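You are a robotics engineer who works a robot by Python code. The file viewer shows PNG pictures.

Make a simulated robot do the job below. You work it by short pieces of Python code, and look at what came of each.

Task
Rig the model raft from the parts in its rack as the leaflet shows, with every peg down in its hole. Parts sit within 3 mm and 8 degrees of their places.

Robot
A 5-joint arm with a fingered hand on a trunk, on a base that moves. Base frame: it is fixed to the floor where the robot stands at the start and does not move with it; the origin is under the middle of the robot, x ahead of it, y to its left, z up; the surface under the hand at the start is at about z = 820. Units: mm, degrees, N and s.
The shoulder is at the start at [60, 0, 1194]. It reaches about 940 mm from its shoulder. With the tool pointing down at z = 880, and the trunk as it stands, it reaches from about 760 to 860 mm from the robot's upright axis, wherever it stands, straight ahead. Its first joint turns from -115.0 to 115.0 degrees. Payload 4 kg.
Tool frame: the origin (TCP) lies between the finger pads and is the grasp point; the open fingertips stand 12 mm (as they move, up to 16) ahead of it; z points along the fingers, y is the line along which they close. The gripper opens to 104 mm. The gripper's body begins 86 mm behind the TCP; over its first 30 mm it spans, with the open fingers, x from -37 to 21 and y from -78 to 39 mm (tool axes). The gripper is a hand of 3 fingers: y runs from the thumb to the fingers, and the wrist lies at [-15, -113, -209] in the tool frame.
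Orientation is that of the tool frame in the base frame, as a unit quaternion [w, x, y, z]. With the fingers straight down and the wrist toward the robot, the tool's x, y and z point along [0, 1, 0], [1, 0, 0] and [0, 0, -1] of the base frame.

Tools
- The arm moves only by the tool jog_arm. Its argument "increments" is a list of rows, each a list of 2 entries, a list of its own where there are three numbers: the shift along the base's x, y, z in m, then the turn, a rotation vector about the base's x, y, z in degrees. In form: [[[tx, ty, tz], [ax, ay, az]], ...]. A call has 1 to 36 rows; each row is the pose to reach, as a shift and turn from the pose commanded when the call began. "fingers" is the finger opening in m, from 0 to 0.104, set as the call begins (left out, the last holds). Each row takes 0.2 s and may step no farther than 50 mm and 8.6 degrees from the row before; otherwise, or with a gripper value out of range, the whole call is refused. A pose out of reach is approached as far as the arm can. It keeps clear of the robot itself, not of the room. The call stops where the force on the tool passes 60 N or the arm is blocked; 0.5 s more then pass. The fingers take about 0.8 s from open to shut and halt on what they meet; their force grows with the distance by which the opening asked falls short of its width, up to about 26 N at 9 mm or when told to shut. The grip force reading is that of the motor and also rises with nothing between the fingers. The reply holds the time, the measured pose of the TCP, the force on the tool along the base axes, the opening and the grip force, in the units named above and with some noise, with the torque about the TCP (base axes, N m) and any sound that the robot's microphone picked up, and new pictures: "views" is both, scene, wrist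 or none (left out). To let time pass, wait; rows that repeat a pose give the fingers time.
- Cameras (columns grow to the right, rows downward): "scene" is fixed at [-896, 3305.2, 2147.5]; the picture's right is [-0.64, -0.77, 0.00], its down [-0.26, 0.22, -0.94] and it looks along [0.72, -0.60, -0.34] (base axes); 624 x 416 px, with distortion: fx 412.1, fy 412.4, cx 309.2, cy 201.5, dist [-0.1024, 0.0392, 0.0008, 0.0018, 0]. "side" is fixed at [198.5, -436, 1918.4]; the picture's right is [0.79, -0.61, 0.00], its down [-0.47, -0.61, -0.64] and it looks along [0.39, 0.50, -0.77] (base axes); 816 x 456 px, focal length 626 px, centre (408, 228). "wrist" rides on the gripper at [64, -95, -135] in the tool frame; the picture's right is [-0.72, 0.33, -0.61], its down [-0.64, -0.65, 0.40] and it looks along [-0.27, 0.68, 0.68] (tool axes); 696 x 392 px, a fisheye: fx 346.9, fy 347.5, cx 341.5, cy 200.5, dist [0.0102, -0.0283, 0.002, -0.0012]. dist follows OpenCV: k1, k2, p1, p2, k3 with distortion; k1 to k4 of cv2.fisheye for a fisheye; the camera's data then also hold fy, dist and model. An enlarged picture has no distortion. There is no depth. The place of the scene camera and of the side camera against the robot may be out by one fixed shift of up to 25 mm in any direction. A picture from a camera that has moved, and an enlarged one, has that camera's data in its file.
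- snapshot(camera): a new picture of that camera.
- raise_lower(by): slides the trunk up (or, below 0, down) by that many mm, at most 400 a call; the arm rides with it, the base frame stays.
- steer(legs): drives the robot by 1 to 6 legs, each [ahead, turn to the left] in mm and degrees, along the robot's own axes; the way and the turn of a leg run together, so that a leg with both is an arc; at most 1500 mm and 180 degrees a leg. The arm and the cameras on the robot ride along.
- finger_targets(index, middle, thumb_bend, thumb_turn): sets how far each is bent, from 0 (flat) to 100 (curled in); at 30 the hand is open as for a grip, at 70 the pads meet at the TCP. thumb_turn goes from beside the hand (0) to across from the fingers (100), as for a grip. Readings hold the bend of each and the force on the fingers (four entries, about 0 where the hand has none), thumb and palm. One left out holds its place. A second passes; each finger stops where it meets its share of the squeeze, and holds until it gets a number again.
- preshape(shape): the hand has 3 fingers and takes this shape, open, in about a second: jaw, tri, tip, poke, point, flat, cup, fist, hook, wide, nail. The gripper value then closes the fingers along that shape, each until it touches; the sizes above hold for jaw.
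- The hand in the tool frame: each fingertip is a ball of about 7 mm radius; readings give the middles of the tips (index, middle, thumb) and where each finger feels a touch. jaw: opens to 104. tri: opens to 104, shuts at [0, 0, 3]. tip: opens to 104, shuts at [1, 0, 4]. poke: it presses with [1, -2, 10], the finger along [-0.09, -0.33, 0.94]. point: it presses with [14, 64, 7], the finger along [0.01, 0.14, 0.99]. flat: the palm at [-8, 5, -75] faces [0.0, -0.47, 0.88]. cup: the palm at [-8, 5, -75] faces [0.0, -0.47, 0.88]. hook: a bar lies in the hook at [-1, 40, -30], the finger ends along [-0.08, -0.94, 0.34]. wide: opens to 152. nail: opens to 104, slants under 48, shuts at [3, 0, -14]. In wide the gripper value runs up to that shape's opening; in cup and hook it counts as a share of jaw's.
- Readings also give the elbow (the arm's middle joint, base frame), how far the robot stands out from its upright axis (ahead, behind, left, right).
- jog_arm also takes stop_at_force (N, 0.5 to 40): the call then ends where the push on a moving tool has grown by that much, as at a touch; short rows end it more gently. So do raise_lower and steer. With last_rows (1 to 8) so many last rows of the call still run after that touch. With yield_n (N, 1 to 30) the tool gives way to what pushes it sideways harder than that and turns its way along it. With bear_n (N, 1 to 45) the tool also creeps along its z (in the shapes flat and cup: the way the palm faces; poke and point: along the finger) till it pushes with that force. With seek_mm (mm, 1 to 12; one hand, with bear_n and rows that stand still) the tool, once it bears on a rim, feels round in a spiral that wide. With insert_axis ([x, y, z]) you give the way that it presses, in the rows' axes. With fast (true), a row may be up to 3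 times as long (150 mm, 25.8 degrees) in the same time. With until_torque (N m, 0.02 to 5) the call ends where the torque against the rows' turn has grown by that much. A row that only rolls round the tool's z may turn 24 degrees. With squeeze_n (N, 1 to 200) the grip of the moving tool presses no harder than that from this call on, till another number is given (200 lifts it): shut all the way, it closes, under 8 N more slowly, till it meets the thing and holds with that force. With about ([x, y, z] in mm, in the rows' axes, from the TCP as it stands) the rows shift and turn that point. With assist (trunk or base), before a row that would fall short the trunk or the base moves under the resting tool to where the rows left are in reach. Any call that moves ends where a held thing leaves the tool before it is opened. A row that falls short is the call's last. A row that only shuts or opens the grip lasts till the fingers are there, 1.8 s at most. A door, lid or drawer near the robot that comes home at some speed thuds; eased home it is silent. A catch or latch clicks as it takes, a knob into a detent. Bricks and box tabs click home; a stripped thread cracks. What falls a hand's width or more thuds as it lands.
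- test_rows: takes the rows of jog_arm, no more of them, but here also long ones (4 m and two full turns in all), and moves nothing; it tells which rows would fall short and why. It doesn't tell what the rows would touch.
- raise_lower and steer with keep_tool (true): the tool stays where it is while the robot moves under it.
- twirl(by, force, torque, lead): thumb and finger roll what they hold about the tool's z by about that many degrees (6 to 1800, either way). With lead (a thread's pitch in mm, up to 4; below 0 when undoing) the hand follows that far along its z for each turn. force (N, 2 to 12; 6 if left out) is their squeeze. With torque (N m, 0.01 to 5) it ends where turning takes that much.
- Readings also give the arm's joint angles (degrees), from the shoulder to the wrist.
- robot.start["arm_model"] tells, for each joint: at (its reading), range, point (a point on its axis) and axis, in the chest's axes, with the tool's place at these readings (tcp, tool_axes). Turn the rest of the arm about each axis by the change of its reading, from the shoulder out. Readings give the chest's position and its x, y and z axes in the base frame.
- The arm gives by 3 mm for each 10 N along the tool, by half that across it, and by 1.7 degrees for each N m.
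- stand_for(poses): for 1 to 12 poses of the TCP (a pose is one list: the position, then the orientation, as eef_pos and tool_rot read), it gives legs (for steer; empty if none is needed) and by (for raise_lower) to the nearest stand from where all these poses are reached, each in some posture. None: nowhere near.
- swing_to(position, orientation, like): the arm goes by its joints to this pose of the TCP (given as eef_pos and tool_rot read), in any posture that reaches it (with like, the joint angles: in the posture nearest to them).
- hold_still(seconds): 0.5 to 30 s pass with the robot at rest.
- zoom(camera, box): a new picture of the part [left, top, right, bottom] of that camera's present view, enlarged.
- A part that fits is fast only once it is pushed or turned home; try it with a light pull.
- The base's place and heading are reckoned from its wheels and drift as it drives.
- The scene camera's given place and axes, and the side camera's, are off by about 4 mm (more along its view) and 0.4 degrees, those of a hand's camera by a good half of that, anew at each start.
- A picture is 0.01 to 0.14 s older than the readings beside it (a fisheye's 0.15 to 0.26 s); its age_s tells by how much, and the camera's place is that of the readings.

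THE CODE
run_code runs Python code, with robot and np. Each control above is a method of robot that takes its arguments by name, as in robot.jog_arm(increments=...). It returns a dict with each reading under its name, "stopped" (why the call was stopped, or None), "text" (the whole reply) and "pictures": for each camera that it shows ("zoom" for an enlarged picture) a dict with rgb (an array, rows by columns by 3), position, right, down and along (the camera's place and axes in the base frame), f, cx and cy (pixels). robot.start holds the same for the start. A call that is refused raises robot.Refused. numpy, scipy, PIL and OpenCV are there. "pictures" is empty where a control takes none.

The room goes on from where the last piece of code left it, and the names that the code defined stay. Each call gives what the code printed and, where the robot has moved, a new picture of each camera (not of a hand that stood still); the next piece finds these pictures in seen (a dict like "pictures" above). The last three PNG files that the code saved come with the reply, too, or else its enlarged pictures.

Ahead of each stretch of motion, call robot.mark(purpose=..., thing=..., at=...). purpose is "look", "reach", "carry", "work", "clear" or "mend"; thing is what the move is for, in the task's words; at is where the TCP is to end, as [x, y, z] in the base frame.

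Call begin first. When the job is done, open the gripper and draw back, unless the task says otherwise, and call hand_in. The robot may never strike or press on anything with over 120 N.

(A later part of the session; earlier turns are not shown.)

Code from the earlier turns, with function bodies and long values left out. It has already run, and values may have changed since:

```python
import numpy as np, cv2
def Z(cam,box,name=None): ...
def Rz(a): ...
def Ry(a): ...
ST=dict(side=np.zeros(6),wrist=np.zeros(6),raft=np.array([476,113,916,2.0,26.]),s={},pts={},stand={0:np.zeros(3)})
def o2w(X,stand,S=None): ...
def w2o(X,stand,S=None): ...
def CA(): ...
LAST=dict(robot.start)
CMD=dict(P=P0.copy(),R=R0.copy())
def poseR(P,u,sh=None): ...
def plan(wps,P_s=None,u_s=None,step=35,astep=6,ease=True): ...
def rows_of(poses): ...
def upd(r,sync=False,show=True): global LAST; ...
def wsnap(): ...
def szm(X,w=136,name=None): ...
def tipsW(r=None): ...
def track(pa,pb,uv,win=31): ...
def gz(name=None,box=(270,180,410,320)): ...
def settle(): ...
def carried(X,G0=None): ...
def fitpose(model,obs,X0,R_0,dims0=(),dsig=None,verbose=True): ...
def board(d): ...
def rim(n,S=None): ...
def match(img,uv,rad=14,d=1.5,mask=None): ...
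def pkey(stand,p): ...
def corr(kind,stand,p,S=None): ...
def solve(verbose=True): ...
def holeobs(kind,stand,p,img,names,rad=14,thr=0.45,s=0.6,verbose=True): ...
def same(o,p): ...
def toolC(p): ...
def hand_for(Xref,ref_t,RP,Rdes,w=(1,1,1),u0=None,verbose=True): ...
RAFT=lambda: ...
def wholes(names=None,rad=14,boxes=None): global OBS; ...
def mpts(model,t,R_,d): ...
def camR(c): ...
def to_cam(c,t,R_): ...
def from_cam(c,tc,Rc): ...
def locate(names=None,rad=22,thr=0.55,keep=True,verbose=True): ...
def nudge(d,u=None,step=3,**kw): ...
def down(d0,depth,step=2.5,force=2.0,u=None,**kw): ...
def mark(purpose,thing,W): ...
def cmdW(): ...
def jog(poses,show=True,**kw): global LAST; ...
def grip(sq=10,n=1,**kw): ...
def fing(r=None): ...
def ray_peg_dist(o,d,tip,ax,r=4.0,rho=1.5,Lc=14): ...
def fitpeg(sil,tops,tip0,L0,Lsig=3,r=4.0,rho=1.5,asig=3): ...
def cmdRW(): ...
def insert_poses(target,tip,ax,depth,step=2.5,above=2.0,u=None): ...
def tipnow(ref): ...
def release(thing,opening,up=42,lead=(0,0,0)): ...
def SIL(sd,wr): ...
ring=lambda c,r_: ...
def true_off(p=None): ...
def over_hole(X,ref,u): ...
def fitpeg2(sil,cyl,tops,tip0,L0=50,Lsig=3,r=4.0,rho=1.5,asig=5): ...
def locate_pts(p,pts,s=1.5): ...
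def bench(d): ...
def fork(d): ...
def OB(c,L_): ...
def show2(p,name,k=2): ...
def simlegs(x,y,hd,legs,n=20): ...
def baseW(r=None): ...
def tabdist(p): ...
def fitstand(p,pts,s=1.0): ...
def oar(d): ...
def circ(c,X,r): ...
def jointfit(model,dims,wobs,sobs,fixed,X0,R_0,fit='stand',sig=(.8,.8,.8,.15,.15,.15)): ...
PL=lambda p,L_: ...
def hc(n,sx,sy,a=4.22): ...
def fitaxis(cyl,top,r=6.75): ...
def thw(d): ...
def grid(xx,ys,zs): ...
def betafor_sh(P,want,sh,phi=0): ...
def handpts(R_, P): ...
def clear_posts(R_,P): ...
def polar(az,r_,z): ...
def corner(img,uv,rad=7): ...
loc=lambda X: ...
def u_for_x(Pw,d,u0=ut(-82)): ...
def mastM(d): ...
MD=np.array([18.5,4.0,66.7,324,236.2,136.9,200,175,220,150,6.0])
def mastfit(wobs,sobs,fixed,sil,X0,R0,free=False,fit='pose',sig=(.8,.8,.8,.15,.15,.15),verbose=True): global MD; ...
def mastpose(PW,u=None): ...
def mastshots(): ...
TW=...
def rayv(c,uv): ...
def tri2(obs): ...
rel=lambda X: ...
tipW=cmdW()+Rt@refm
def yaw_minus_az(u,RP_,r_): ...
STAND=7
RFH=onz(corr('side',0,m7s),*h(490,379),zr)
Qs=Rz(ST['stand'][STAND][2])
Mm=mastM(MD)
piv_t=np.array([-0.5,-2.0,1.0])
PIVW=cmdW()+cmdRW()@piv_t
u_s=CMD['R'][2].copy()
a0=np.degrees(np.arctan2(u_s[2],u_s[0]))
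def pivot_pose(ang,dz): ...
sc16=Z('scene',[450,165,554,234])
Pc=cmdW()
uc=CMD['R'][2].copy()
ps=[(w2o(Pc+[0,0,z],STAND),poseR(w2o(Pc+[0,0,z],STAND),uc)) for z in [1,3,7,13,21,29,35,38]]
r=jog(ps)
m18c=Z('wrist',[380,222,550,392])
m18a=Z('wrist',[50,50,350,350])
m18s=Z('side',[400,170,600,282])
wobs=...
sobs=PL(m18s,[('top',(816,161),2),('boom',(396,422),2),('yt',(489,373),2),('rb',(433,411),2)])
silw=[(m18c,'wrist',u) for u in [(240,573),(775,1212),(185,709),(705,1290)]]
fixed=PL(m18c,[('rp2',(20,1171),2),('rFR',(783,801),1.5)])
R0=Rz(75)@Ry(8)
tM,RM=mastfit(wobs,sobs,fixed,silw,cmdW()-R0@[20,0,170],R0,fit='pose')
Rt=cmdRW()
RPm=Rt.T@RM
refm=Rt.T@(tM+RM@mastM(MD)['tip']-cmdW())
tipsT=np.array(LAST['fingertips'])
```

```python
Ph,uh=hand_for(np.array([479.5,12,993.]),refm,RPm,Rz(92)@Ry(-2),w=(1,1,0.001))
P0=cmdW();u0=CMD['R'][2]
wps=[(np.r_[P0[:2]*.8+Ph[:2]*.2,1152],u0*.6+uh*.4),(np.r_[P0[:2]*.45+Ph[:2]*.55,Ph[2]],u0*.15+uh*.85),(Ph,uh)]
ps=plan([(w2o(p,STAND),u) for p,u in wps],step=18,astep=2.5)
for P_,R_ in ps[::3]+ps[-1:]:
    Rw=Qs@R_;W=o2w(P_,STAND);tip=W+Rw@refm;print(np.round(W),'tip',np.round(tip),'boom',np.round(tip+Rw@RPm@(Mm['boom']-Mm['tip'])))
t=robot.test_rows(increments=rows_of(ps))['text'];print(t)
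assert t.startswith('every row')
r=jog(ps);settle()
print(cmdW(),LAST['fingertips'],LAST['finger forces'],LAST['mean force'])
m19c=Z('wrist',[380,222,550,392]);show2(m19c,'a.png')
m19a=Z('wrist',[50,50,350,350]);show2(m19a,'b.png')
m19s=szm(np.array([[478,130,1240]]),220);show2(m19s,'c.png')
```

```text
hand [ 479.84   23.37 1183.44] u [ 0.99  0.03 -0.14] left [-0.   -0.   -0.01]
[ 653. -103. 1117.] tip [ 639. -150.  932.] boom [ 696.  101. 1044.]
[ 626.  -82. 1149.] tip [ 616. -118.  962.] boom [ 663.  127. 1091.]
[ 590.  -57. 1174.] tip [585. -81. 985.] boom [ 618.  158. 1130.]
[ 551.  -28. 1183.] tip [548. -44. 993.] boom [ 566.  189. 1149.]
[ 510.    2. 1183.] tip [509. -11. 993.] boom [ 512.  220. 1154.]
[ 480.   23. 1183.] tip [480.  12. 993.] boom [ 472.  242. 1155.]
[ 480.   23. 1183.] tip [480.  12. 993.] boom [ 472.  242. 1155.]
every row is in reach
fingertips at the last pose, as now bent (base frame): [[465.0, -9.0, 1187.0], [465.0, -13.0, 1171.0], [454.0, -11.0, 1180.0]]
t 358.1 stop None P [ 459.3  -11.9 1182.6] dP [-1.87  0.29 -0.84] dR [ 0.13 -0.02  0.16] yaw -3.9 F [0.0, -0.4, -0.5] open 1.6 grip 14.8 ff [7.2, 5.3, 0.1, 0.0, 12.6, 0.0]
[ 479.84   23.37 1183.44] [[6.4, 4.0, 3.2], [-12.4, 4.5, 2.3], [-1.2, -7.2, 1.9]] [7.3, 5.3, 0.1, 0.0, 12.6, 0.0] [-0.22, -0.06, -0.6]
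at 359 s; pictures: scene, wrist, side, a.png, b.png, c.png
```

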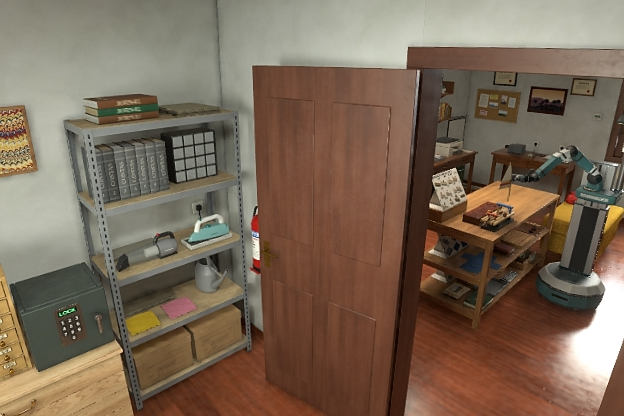

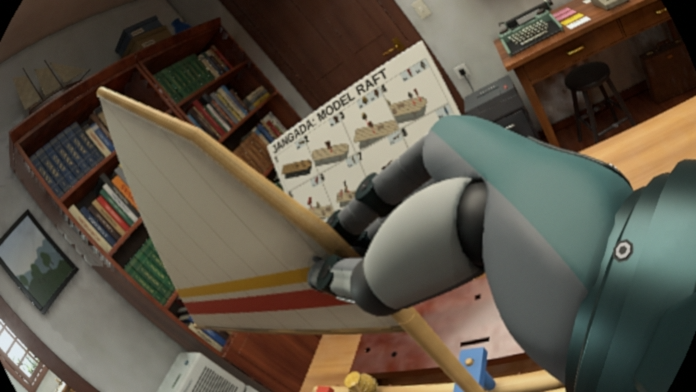

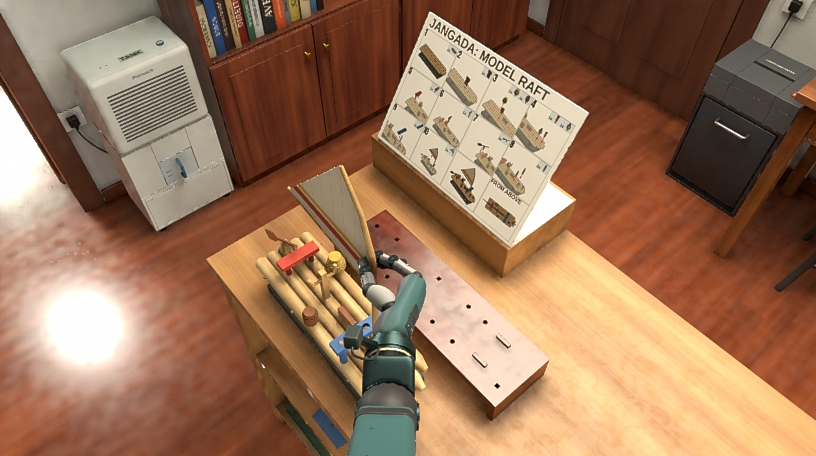

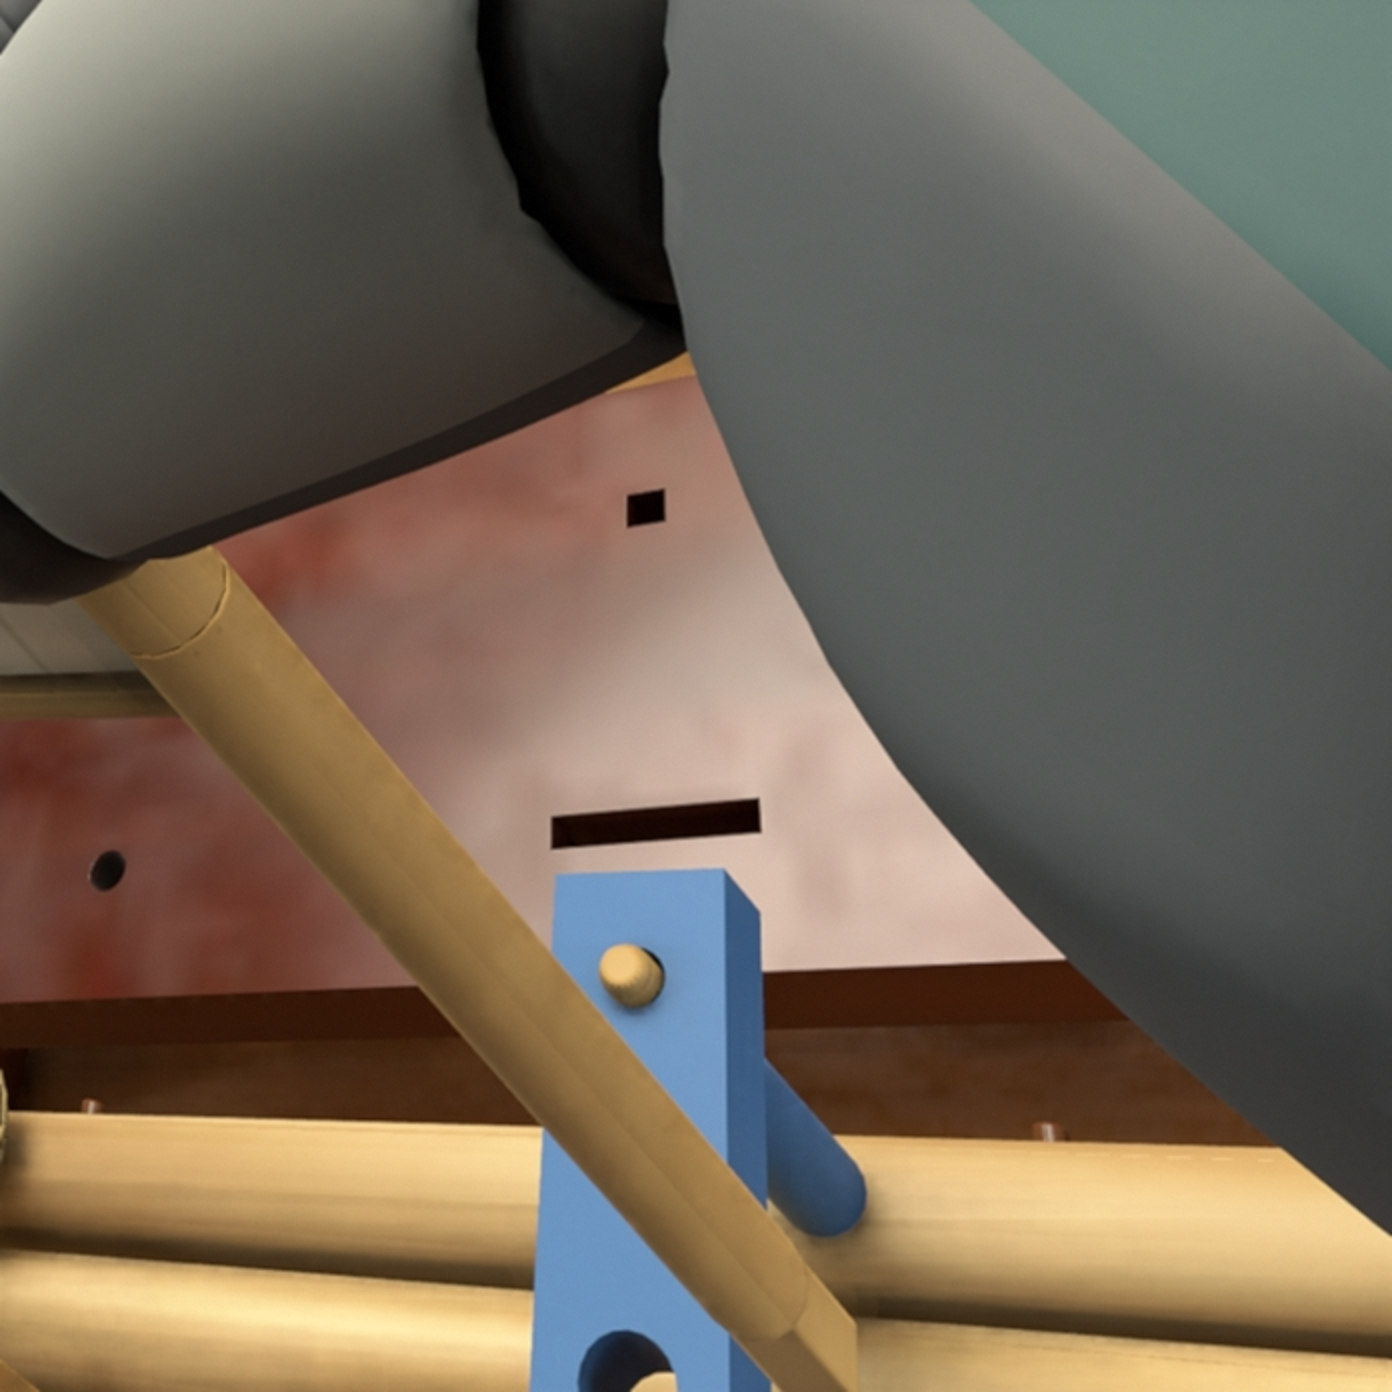

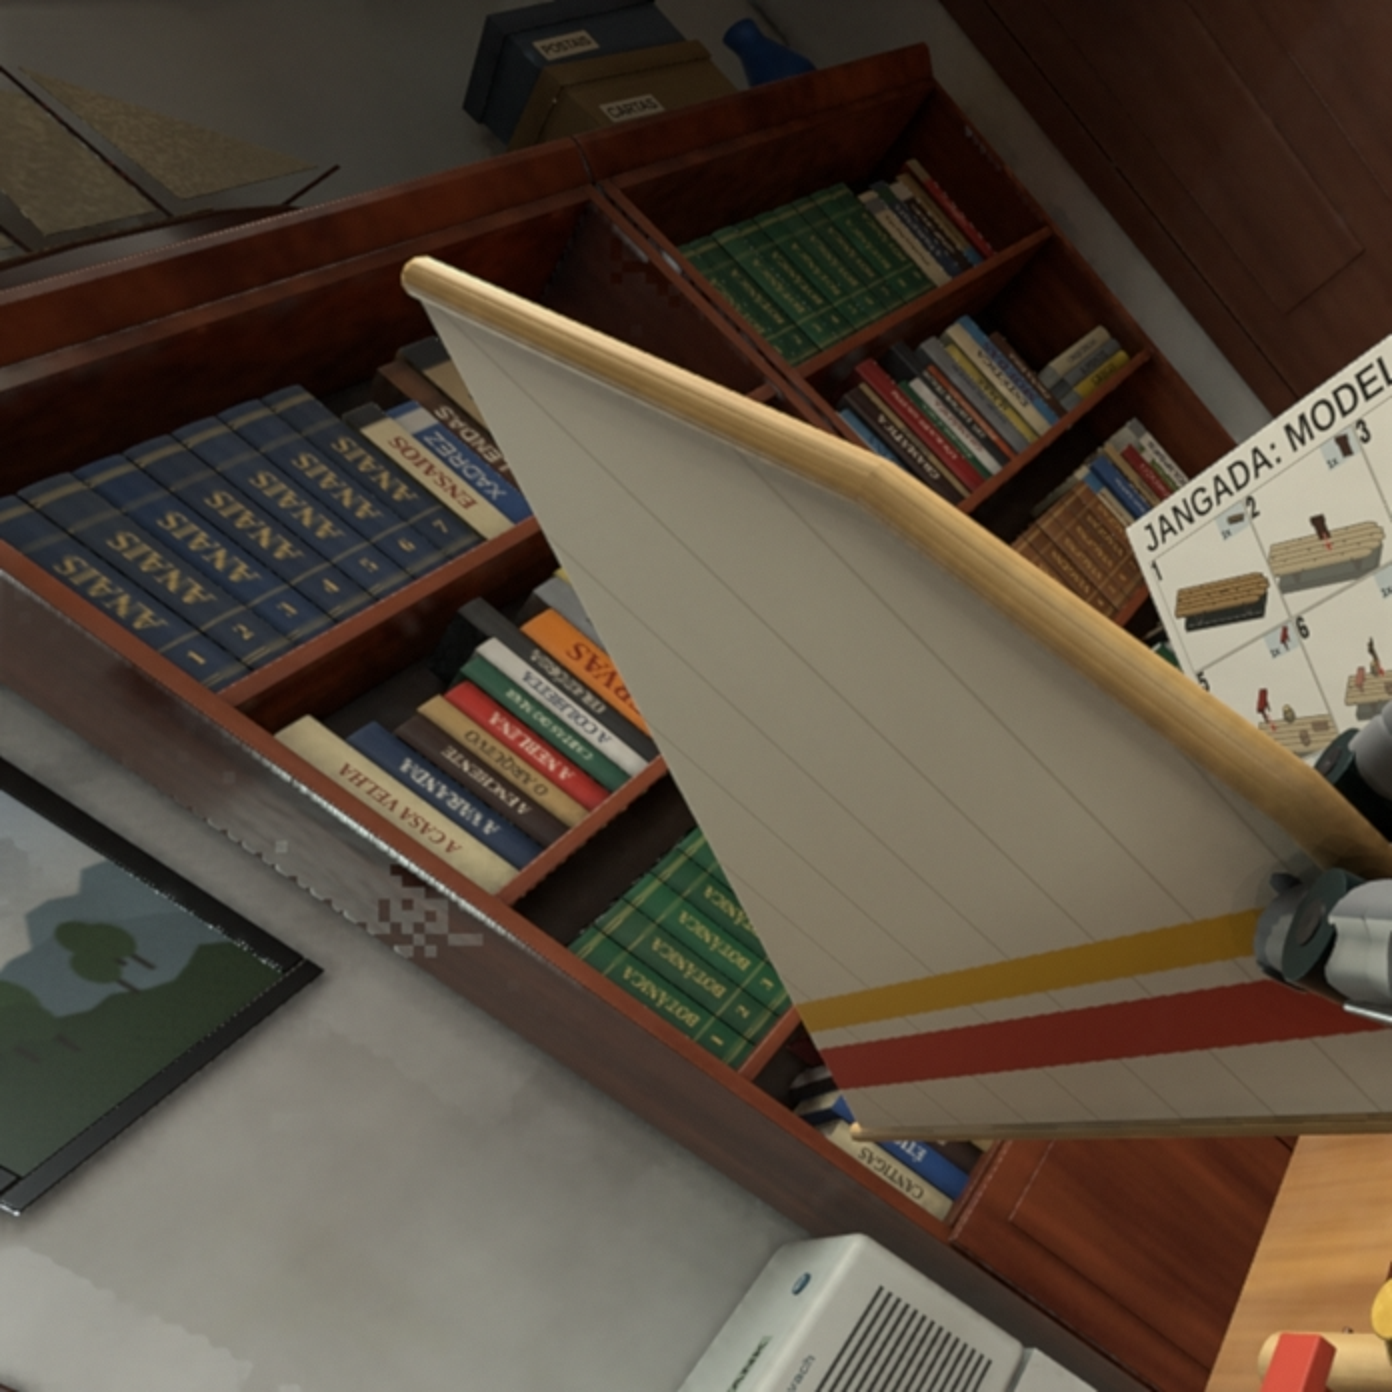

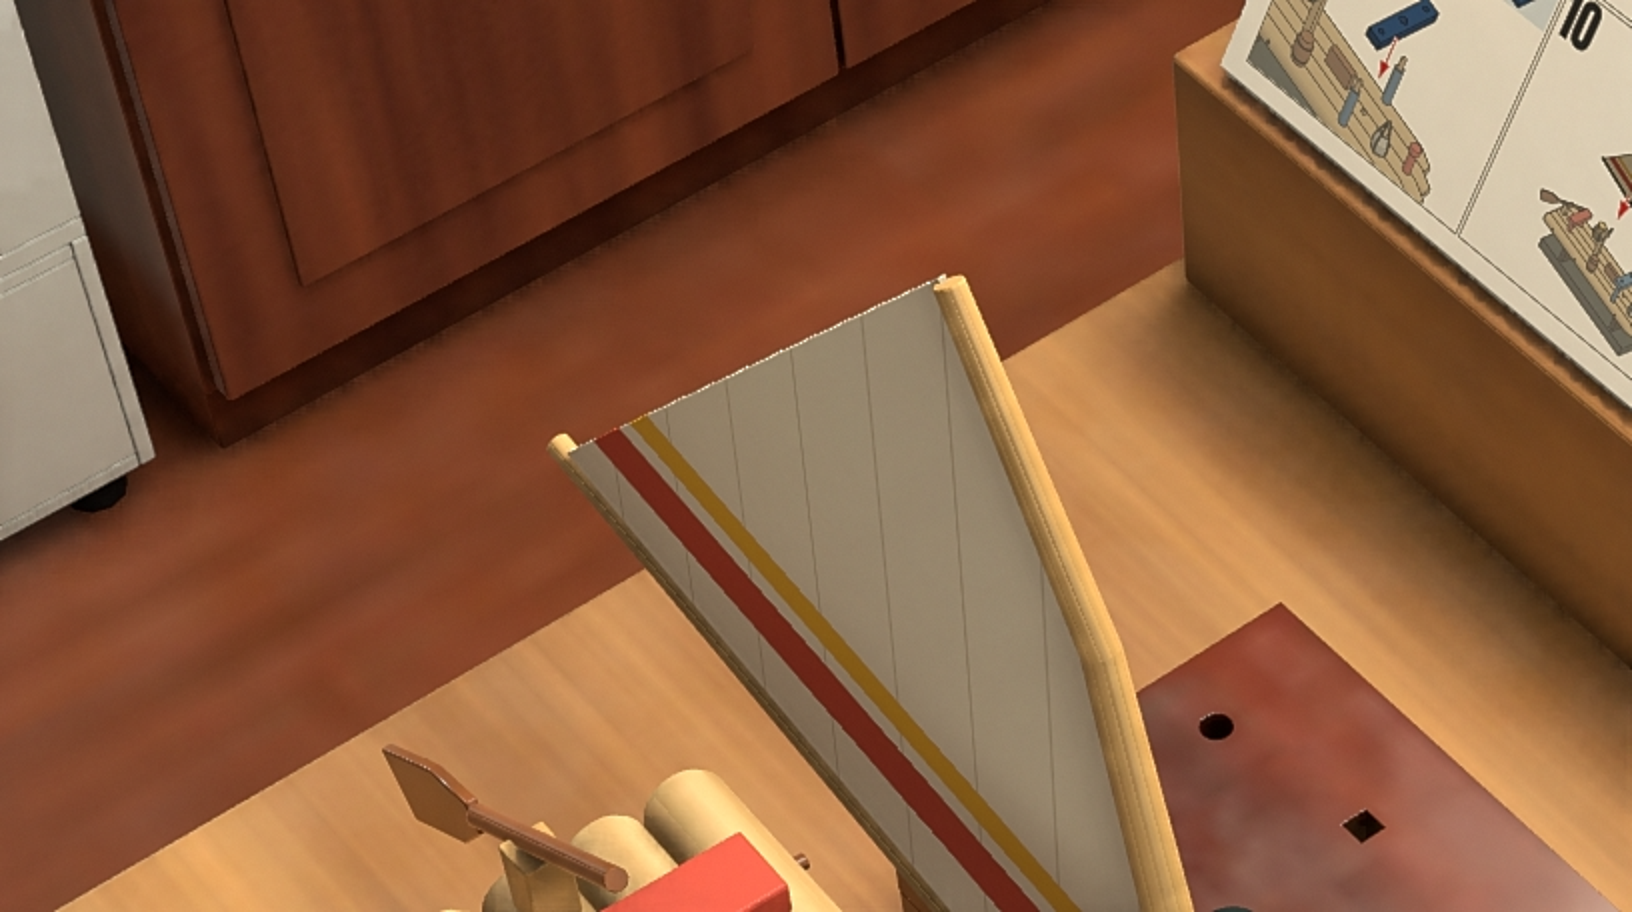

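```python
for b in [[420,384,540,392],[420,340,540,460],[440,372,520,392]]:
    try:
        q=Z('wrist',b);print(b,q['rgb'].shape,q['f'],q['cx'],q['cy']);
        if b[1]==384: m19p=q;show2(q,'a.png')
        elif b[1]==340: show2(q,'b.png')
        else: show2(q,'c.png')
    except Exception as e: print(b,e)
```

```text
[420, 384, 540, 392] (696, 696, 3) 1437.1 -366.1 -590.9
[420, 340, 540, 460] 460 is not a number from 0 to 392
[440, 372, 520, 392] (696, 696, 3) 2142.8 -683.7 -984.8
at 359 s; pictures: a.png, c.png
```

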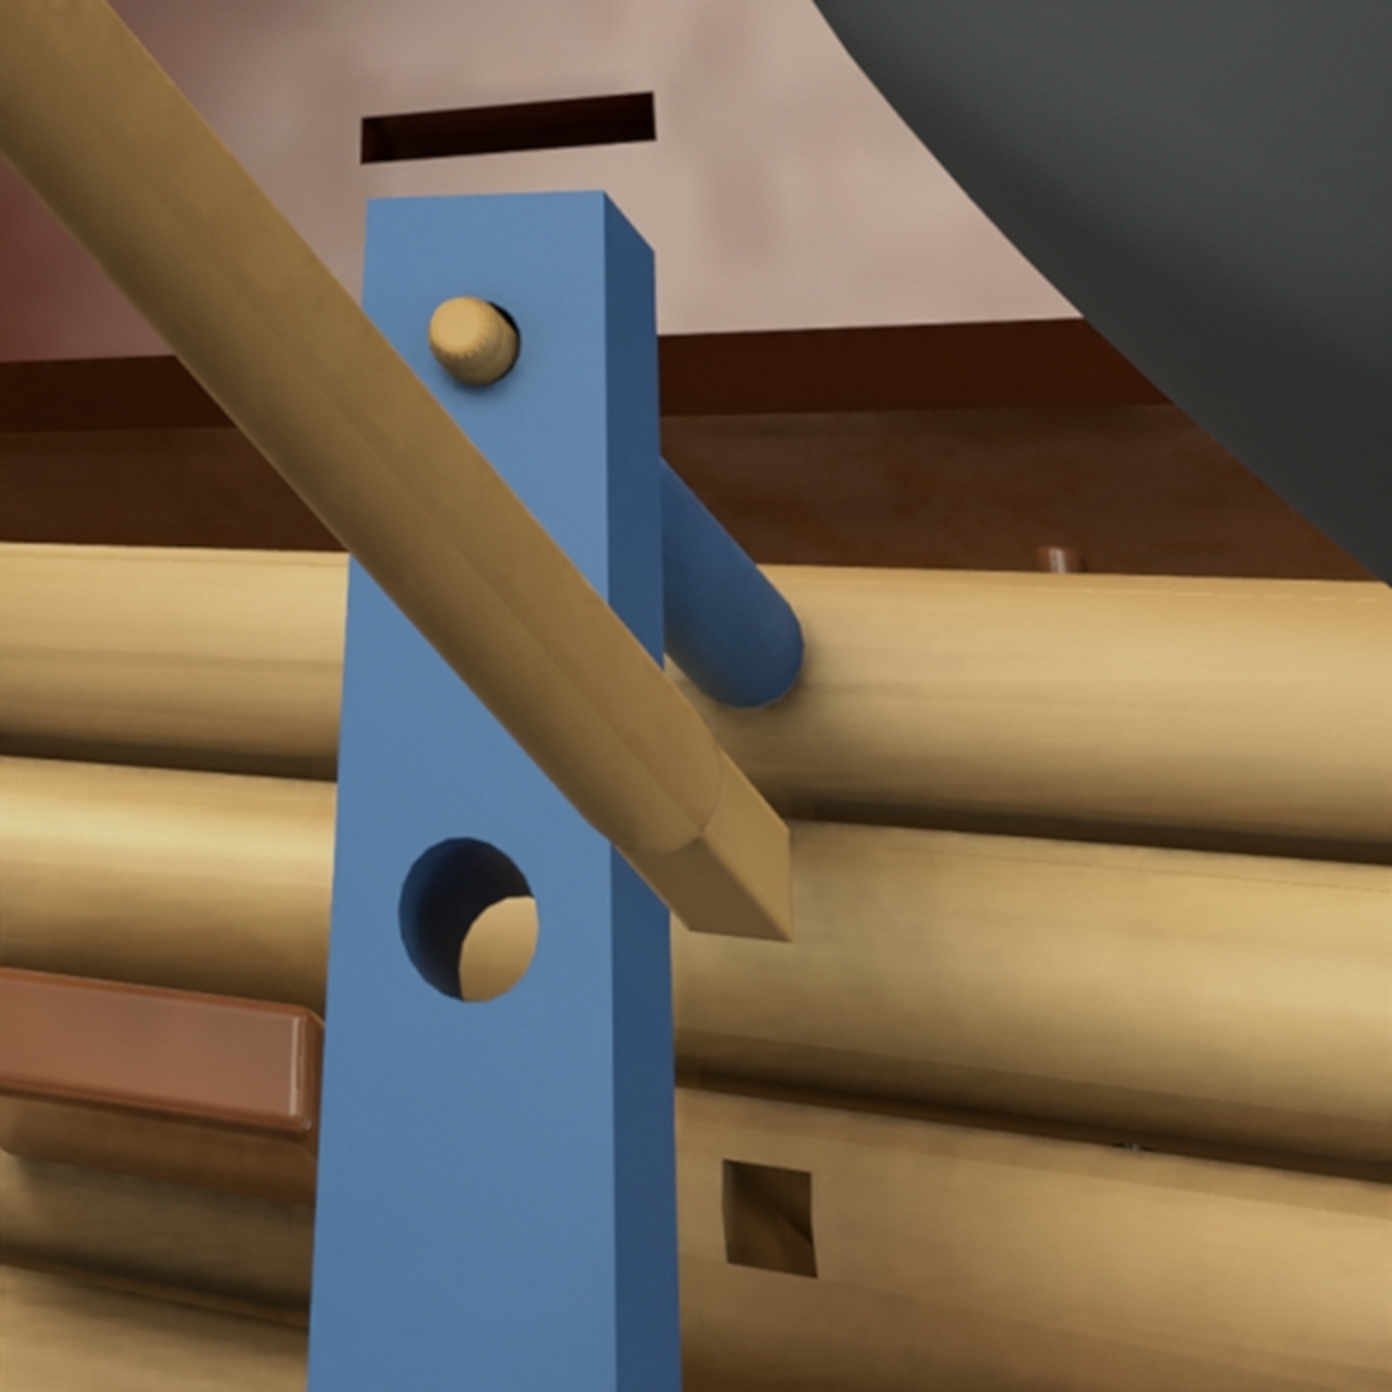

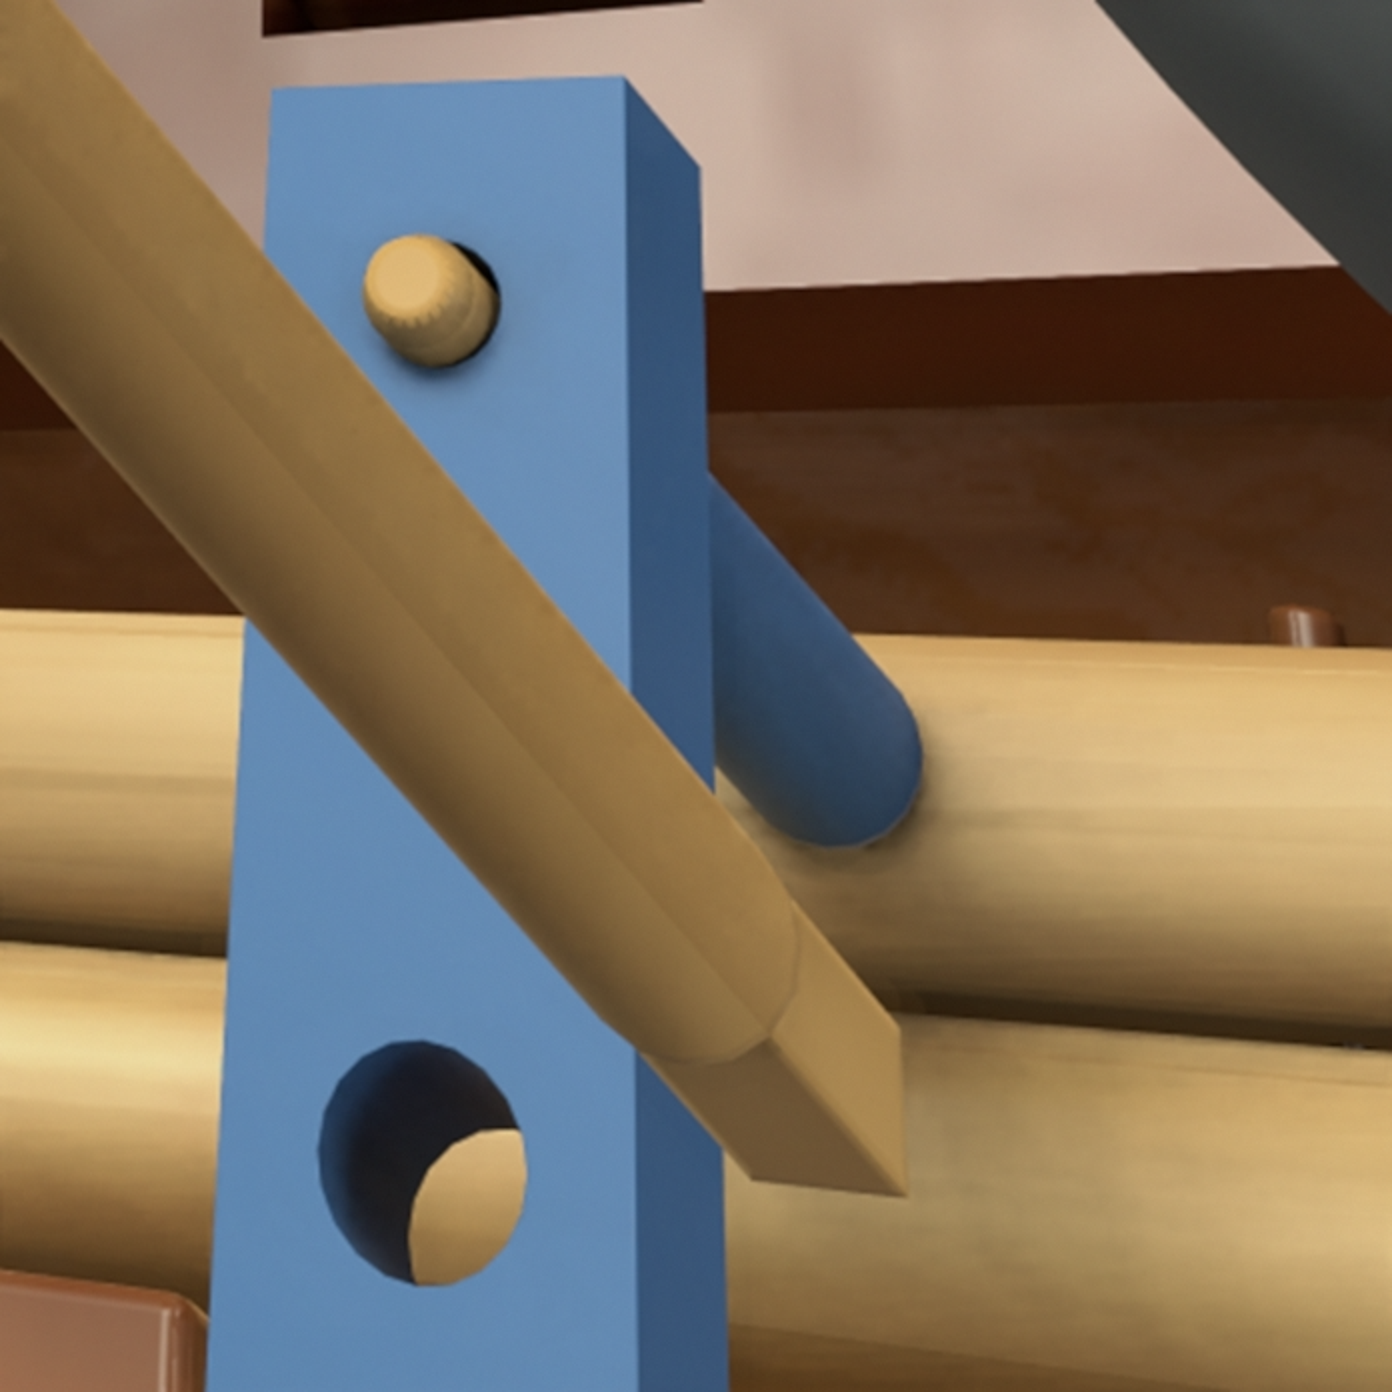

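```python
def rafts(p,thole=None,tpp=None,tpm=None,sq=None,s=1.2):
    L=[]
    if thole: L.append((TW['thole'],thole,s))
    if tpp: L.append((TW['tpp'],tpp,s))
    if tpm: L.append((TW['tpm'],tpm,s))
    if sq:
        for (a,b),uv in zip([(1,1),(1,-1),(-1,-1),(-1,1)],sq):
            if uv: L.append((hc('mast',a,b),uv,s*1.5))
    return PL(p,L)
def upd_inhand():
    global RPm,refm,tipW
    Rt=cmdRW();RPm=Rt.T@RM;tipW=tM+RM@Mm['tip'];refm=Rt.T@(tipW-cmdW());print('u',RPm[:,2],'ref',refm,'tip',tipW)
wobs=PL(m19p,[('mm',(788,830),1.2),('mp',(792,941),1.2),('pp',(690,931),1.2)])+PL(m19a,[('top',(420,277),2),('boom',(857,1131),3),('yt',(796,1006),1.5),('rb',(839,1090),1.5)])
sobs=PL(m19s,[('top',(949,284),2),('boom',(559,440),2),('yt',(645,417),2),('rb',(594,440),2)])
silw=[(m19p,'wrist',u) for u in [(105,0),(695,705),(0,160),(590,825)]]
fixed=rafts(m19p,(469,920),(369,199),(604,190),[(723,1160),(811,1172),(818,1277),(728,1262)])+PL(m19c,[(RFH,(646,508),1.5)])
R0=Rz(92)
tM,RM=mastfit(wobs,sobs,fixed,silw,cmdW()-R0@[20,0,170],R0,fit='pose')
upd_inhand();print(true_off(m19p))
Ph,uh=hand_for(np.array([477.7,44.6,976.]),refm,RPm,Rz(91.7),w=(1,1,0.001))
sc19=Z('scene',[450,175,554,244]);show2(sc19,'b.png')
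```

```text
t [ 475.36   10.36 1011.68] rot [ 0.9  -1.62 91.85] sd [0.28 0.33 0.6  0.14 0.12 0.14] cam [-0.21  0.1  -0.18 -0.01 -0.04 -0.08] stand [12.48 40.2   3.1 ] rms 0.57 max 2.0
[-0.3  0.1 -0.2 -0.1 -0.3 -0.5 -0.3  0.1  0.8 -0.   0.5 -0.6 -0.4  0.1 -0.   0.3 -0.2 -0.1  0.3 -0.   0.4  0.2 -0.6  0.8  0.7 -0.9  0.1 -0.3 -0.5 -0.5 -0.
 -0.3  0.9  1.1 -0.  -0.4  0.1 -0.  -0.   0.3 -0.2  0.1 -0.2 -0.5  1.2  2.   1.3  0.8]
u [ 0.98  0.05 -0.17] ref [-189.08  -10.02   14.98] tip [475.06  10.85 993.98]
(array([-0.27, -1.93, -0.86]), array([-1.68,  0.2 , -0.94]))
hand [ 478.72   62.41 1165.09] u [ 0.98  0.05 -0.17] left [0.   0.   2.12]
at 359 s; pictures: b.png
```

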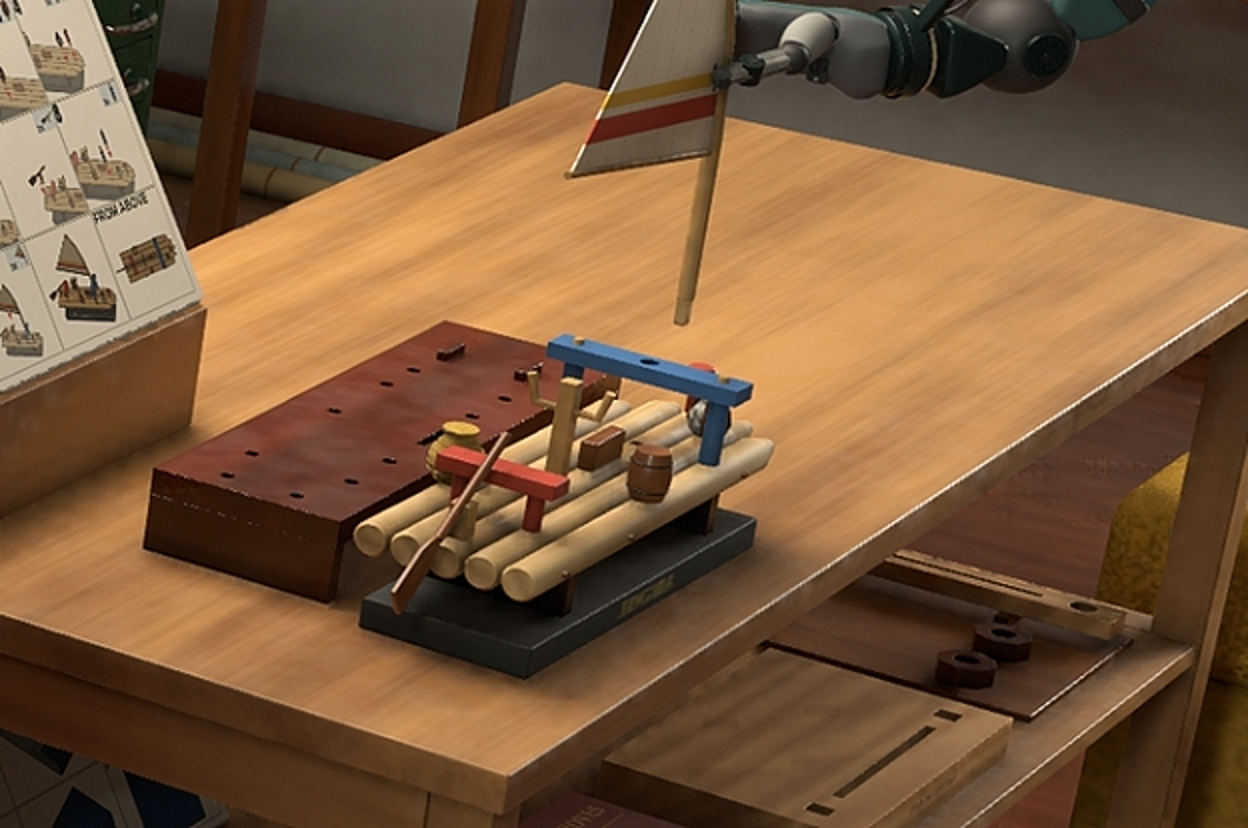

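```python
r=robot.steer(legs=[[46,0]]);upd(r,True)
ST['stand'][8]=ST['stand'][7].copy();STAND=8
settle()
print(baseW(),cmdW(),LAST['fingertips'],LAST['finger forces'])
def shots():
    return Z('wrist',[420,384,540,392]),Z('wrist',[50,50,350,350]),szm(np.array([[478,130,1240]]),220),Z('wrist',[380,222,550,392])
m20p,m20a,m20s,m20c=shots()
show2(m20p,'a.png');show2(m20a,'b.png');show2(m20s,'c.png')
```

```text
t 359.9 stop None P [ 461.1   34.  1182.6] dP [0. 0. 0.] dR [0. 0. 0.] yaw -3.9 F [-0.1, -1.2, -0.8] open 1.6 grip 15.3 ff [7.3, 5.3, 0.0, 0.0, 12.7, 0.0]
(np.float64(34.576372032587855), np.float64(-617.5525351821198), np.float64(92.99933386917493)) [ 477.28   69.49 1182.6 ] [[6.4, 4.0, 3.2], [-12.4, 4.5, 2.3], [-1.2, -7.2, 1.9]] [7.3, 5.4, 0.0, 0.0, 12.6, 0.0]
at 360 s; pictures: scene, wrist, side, a.png, b.png, c.png
```

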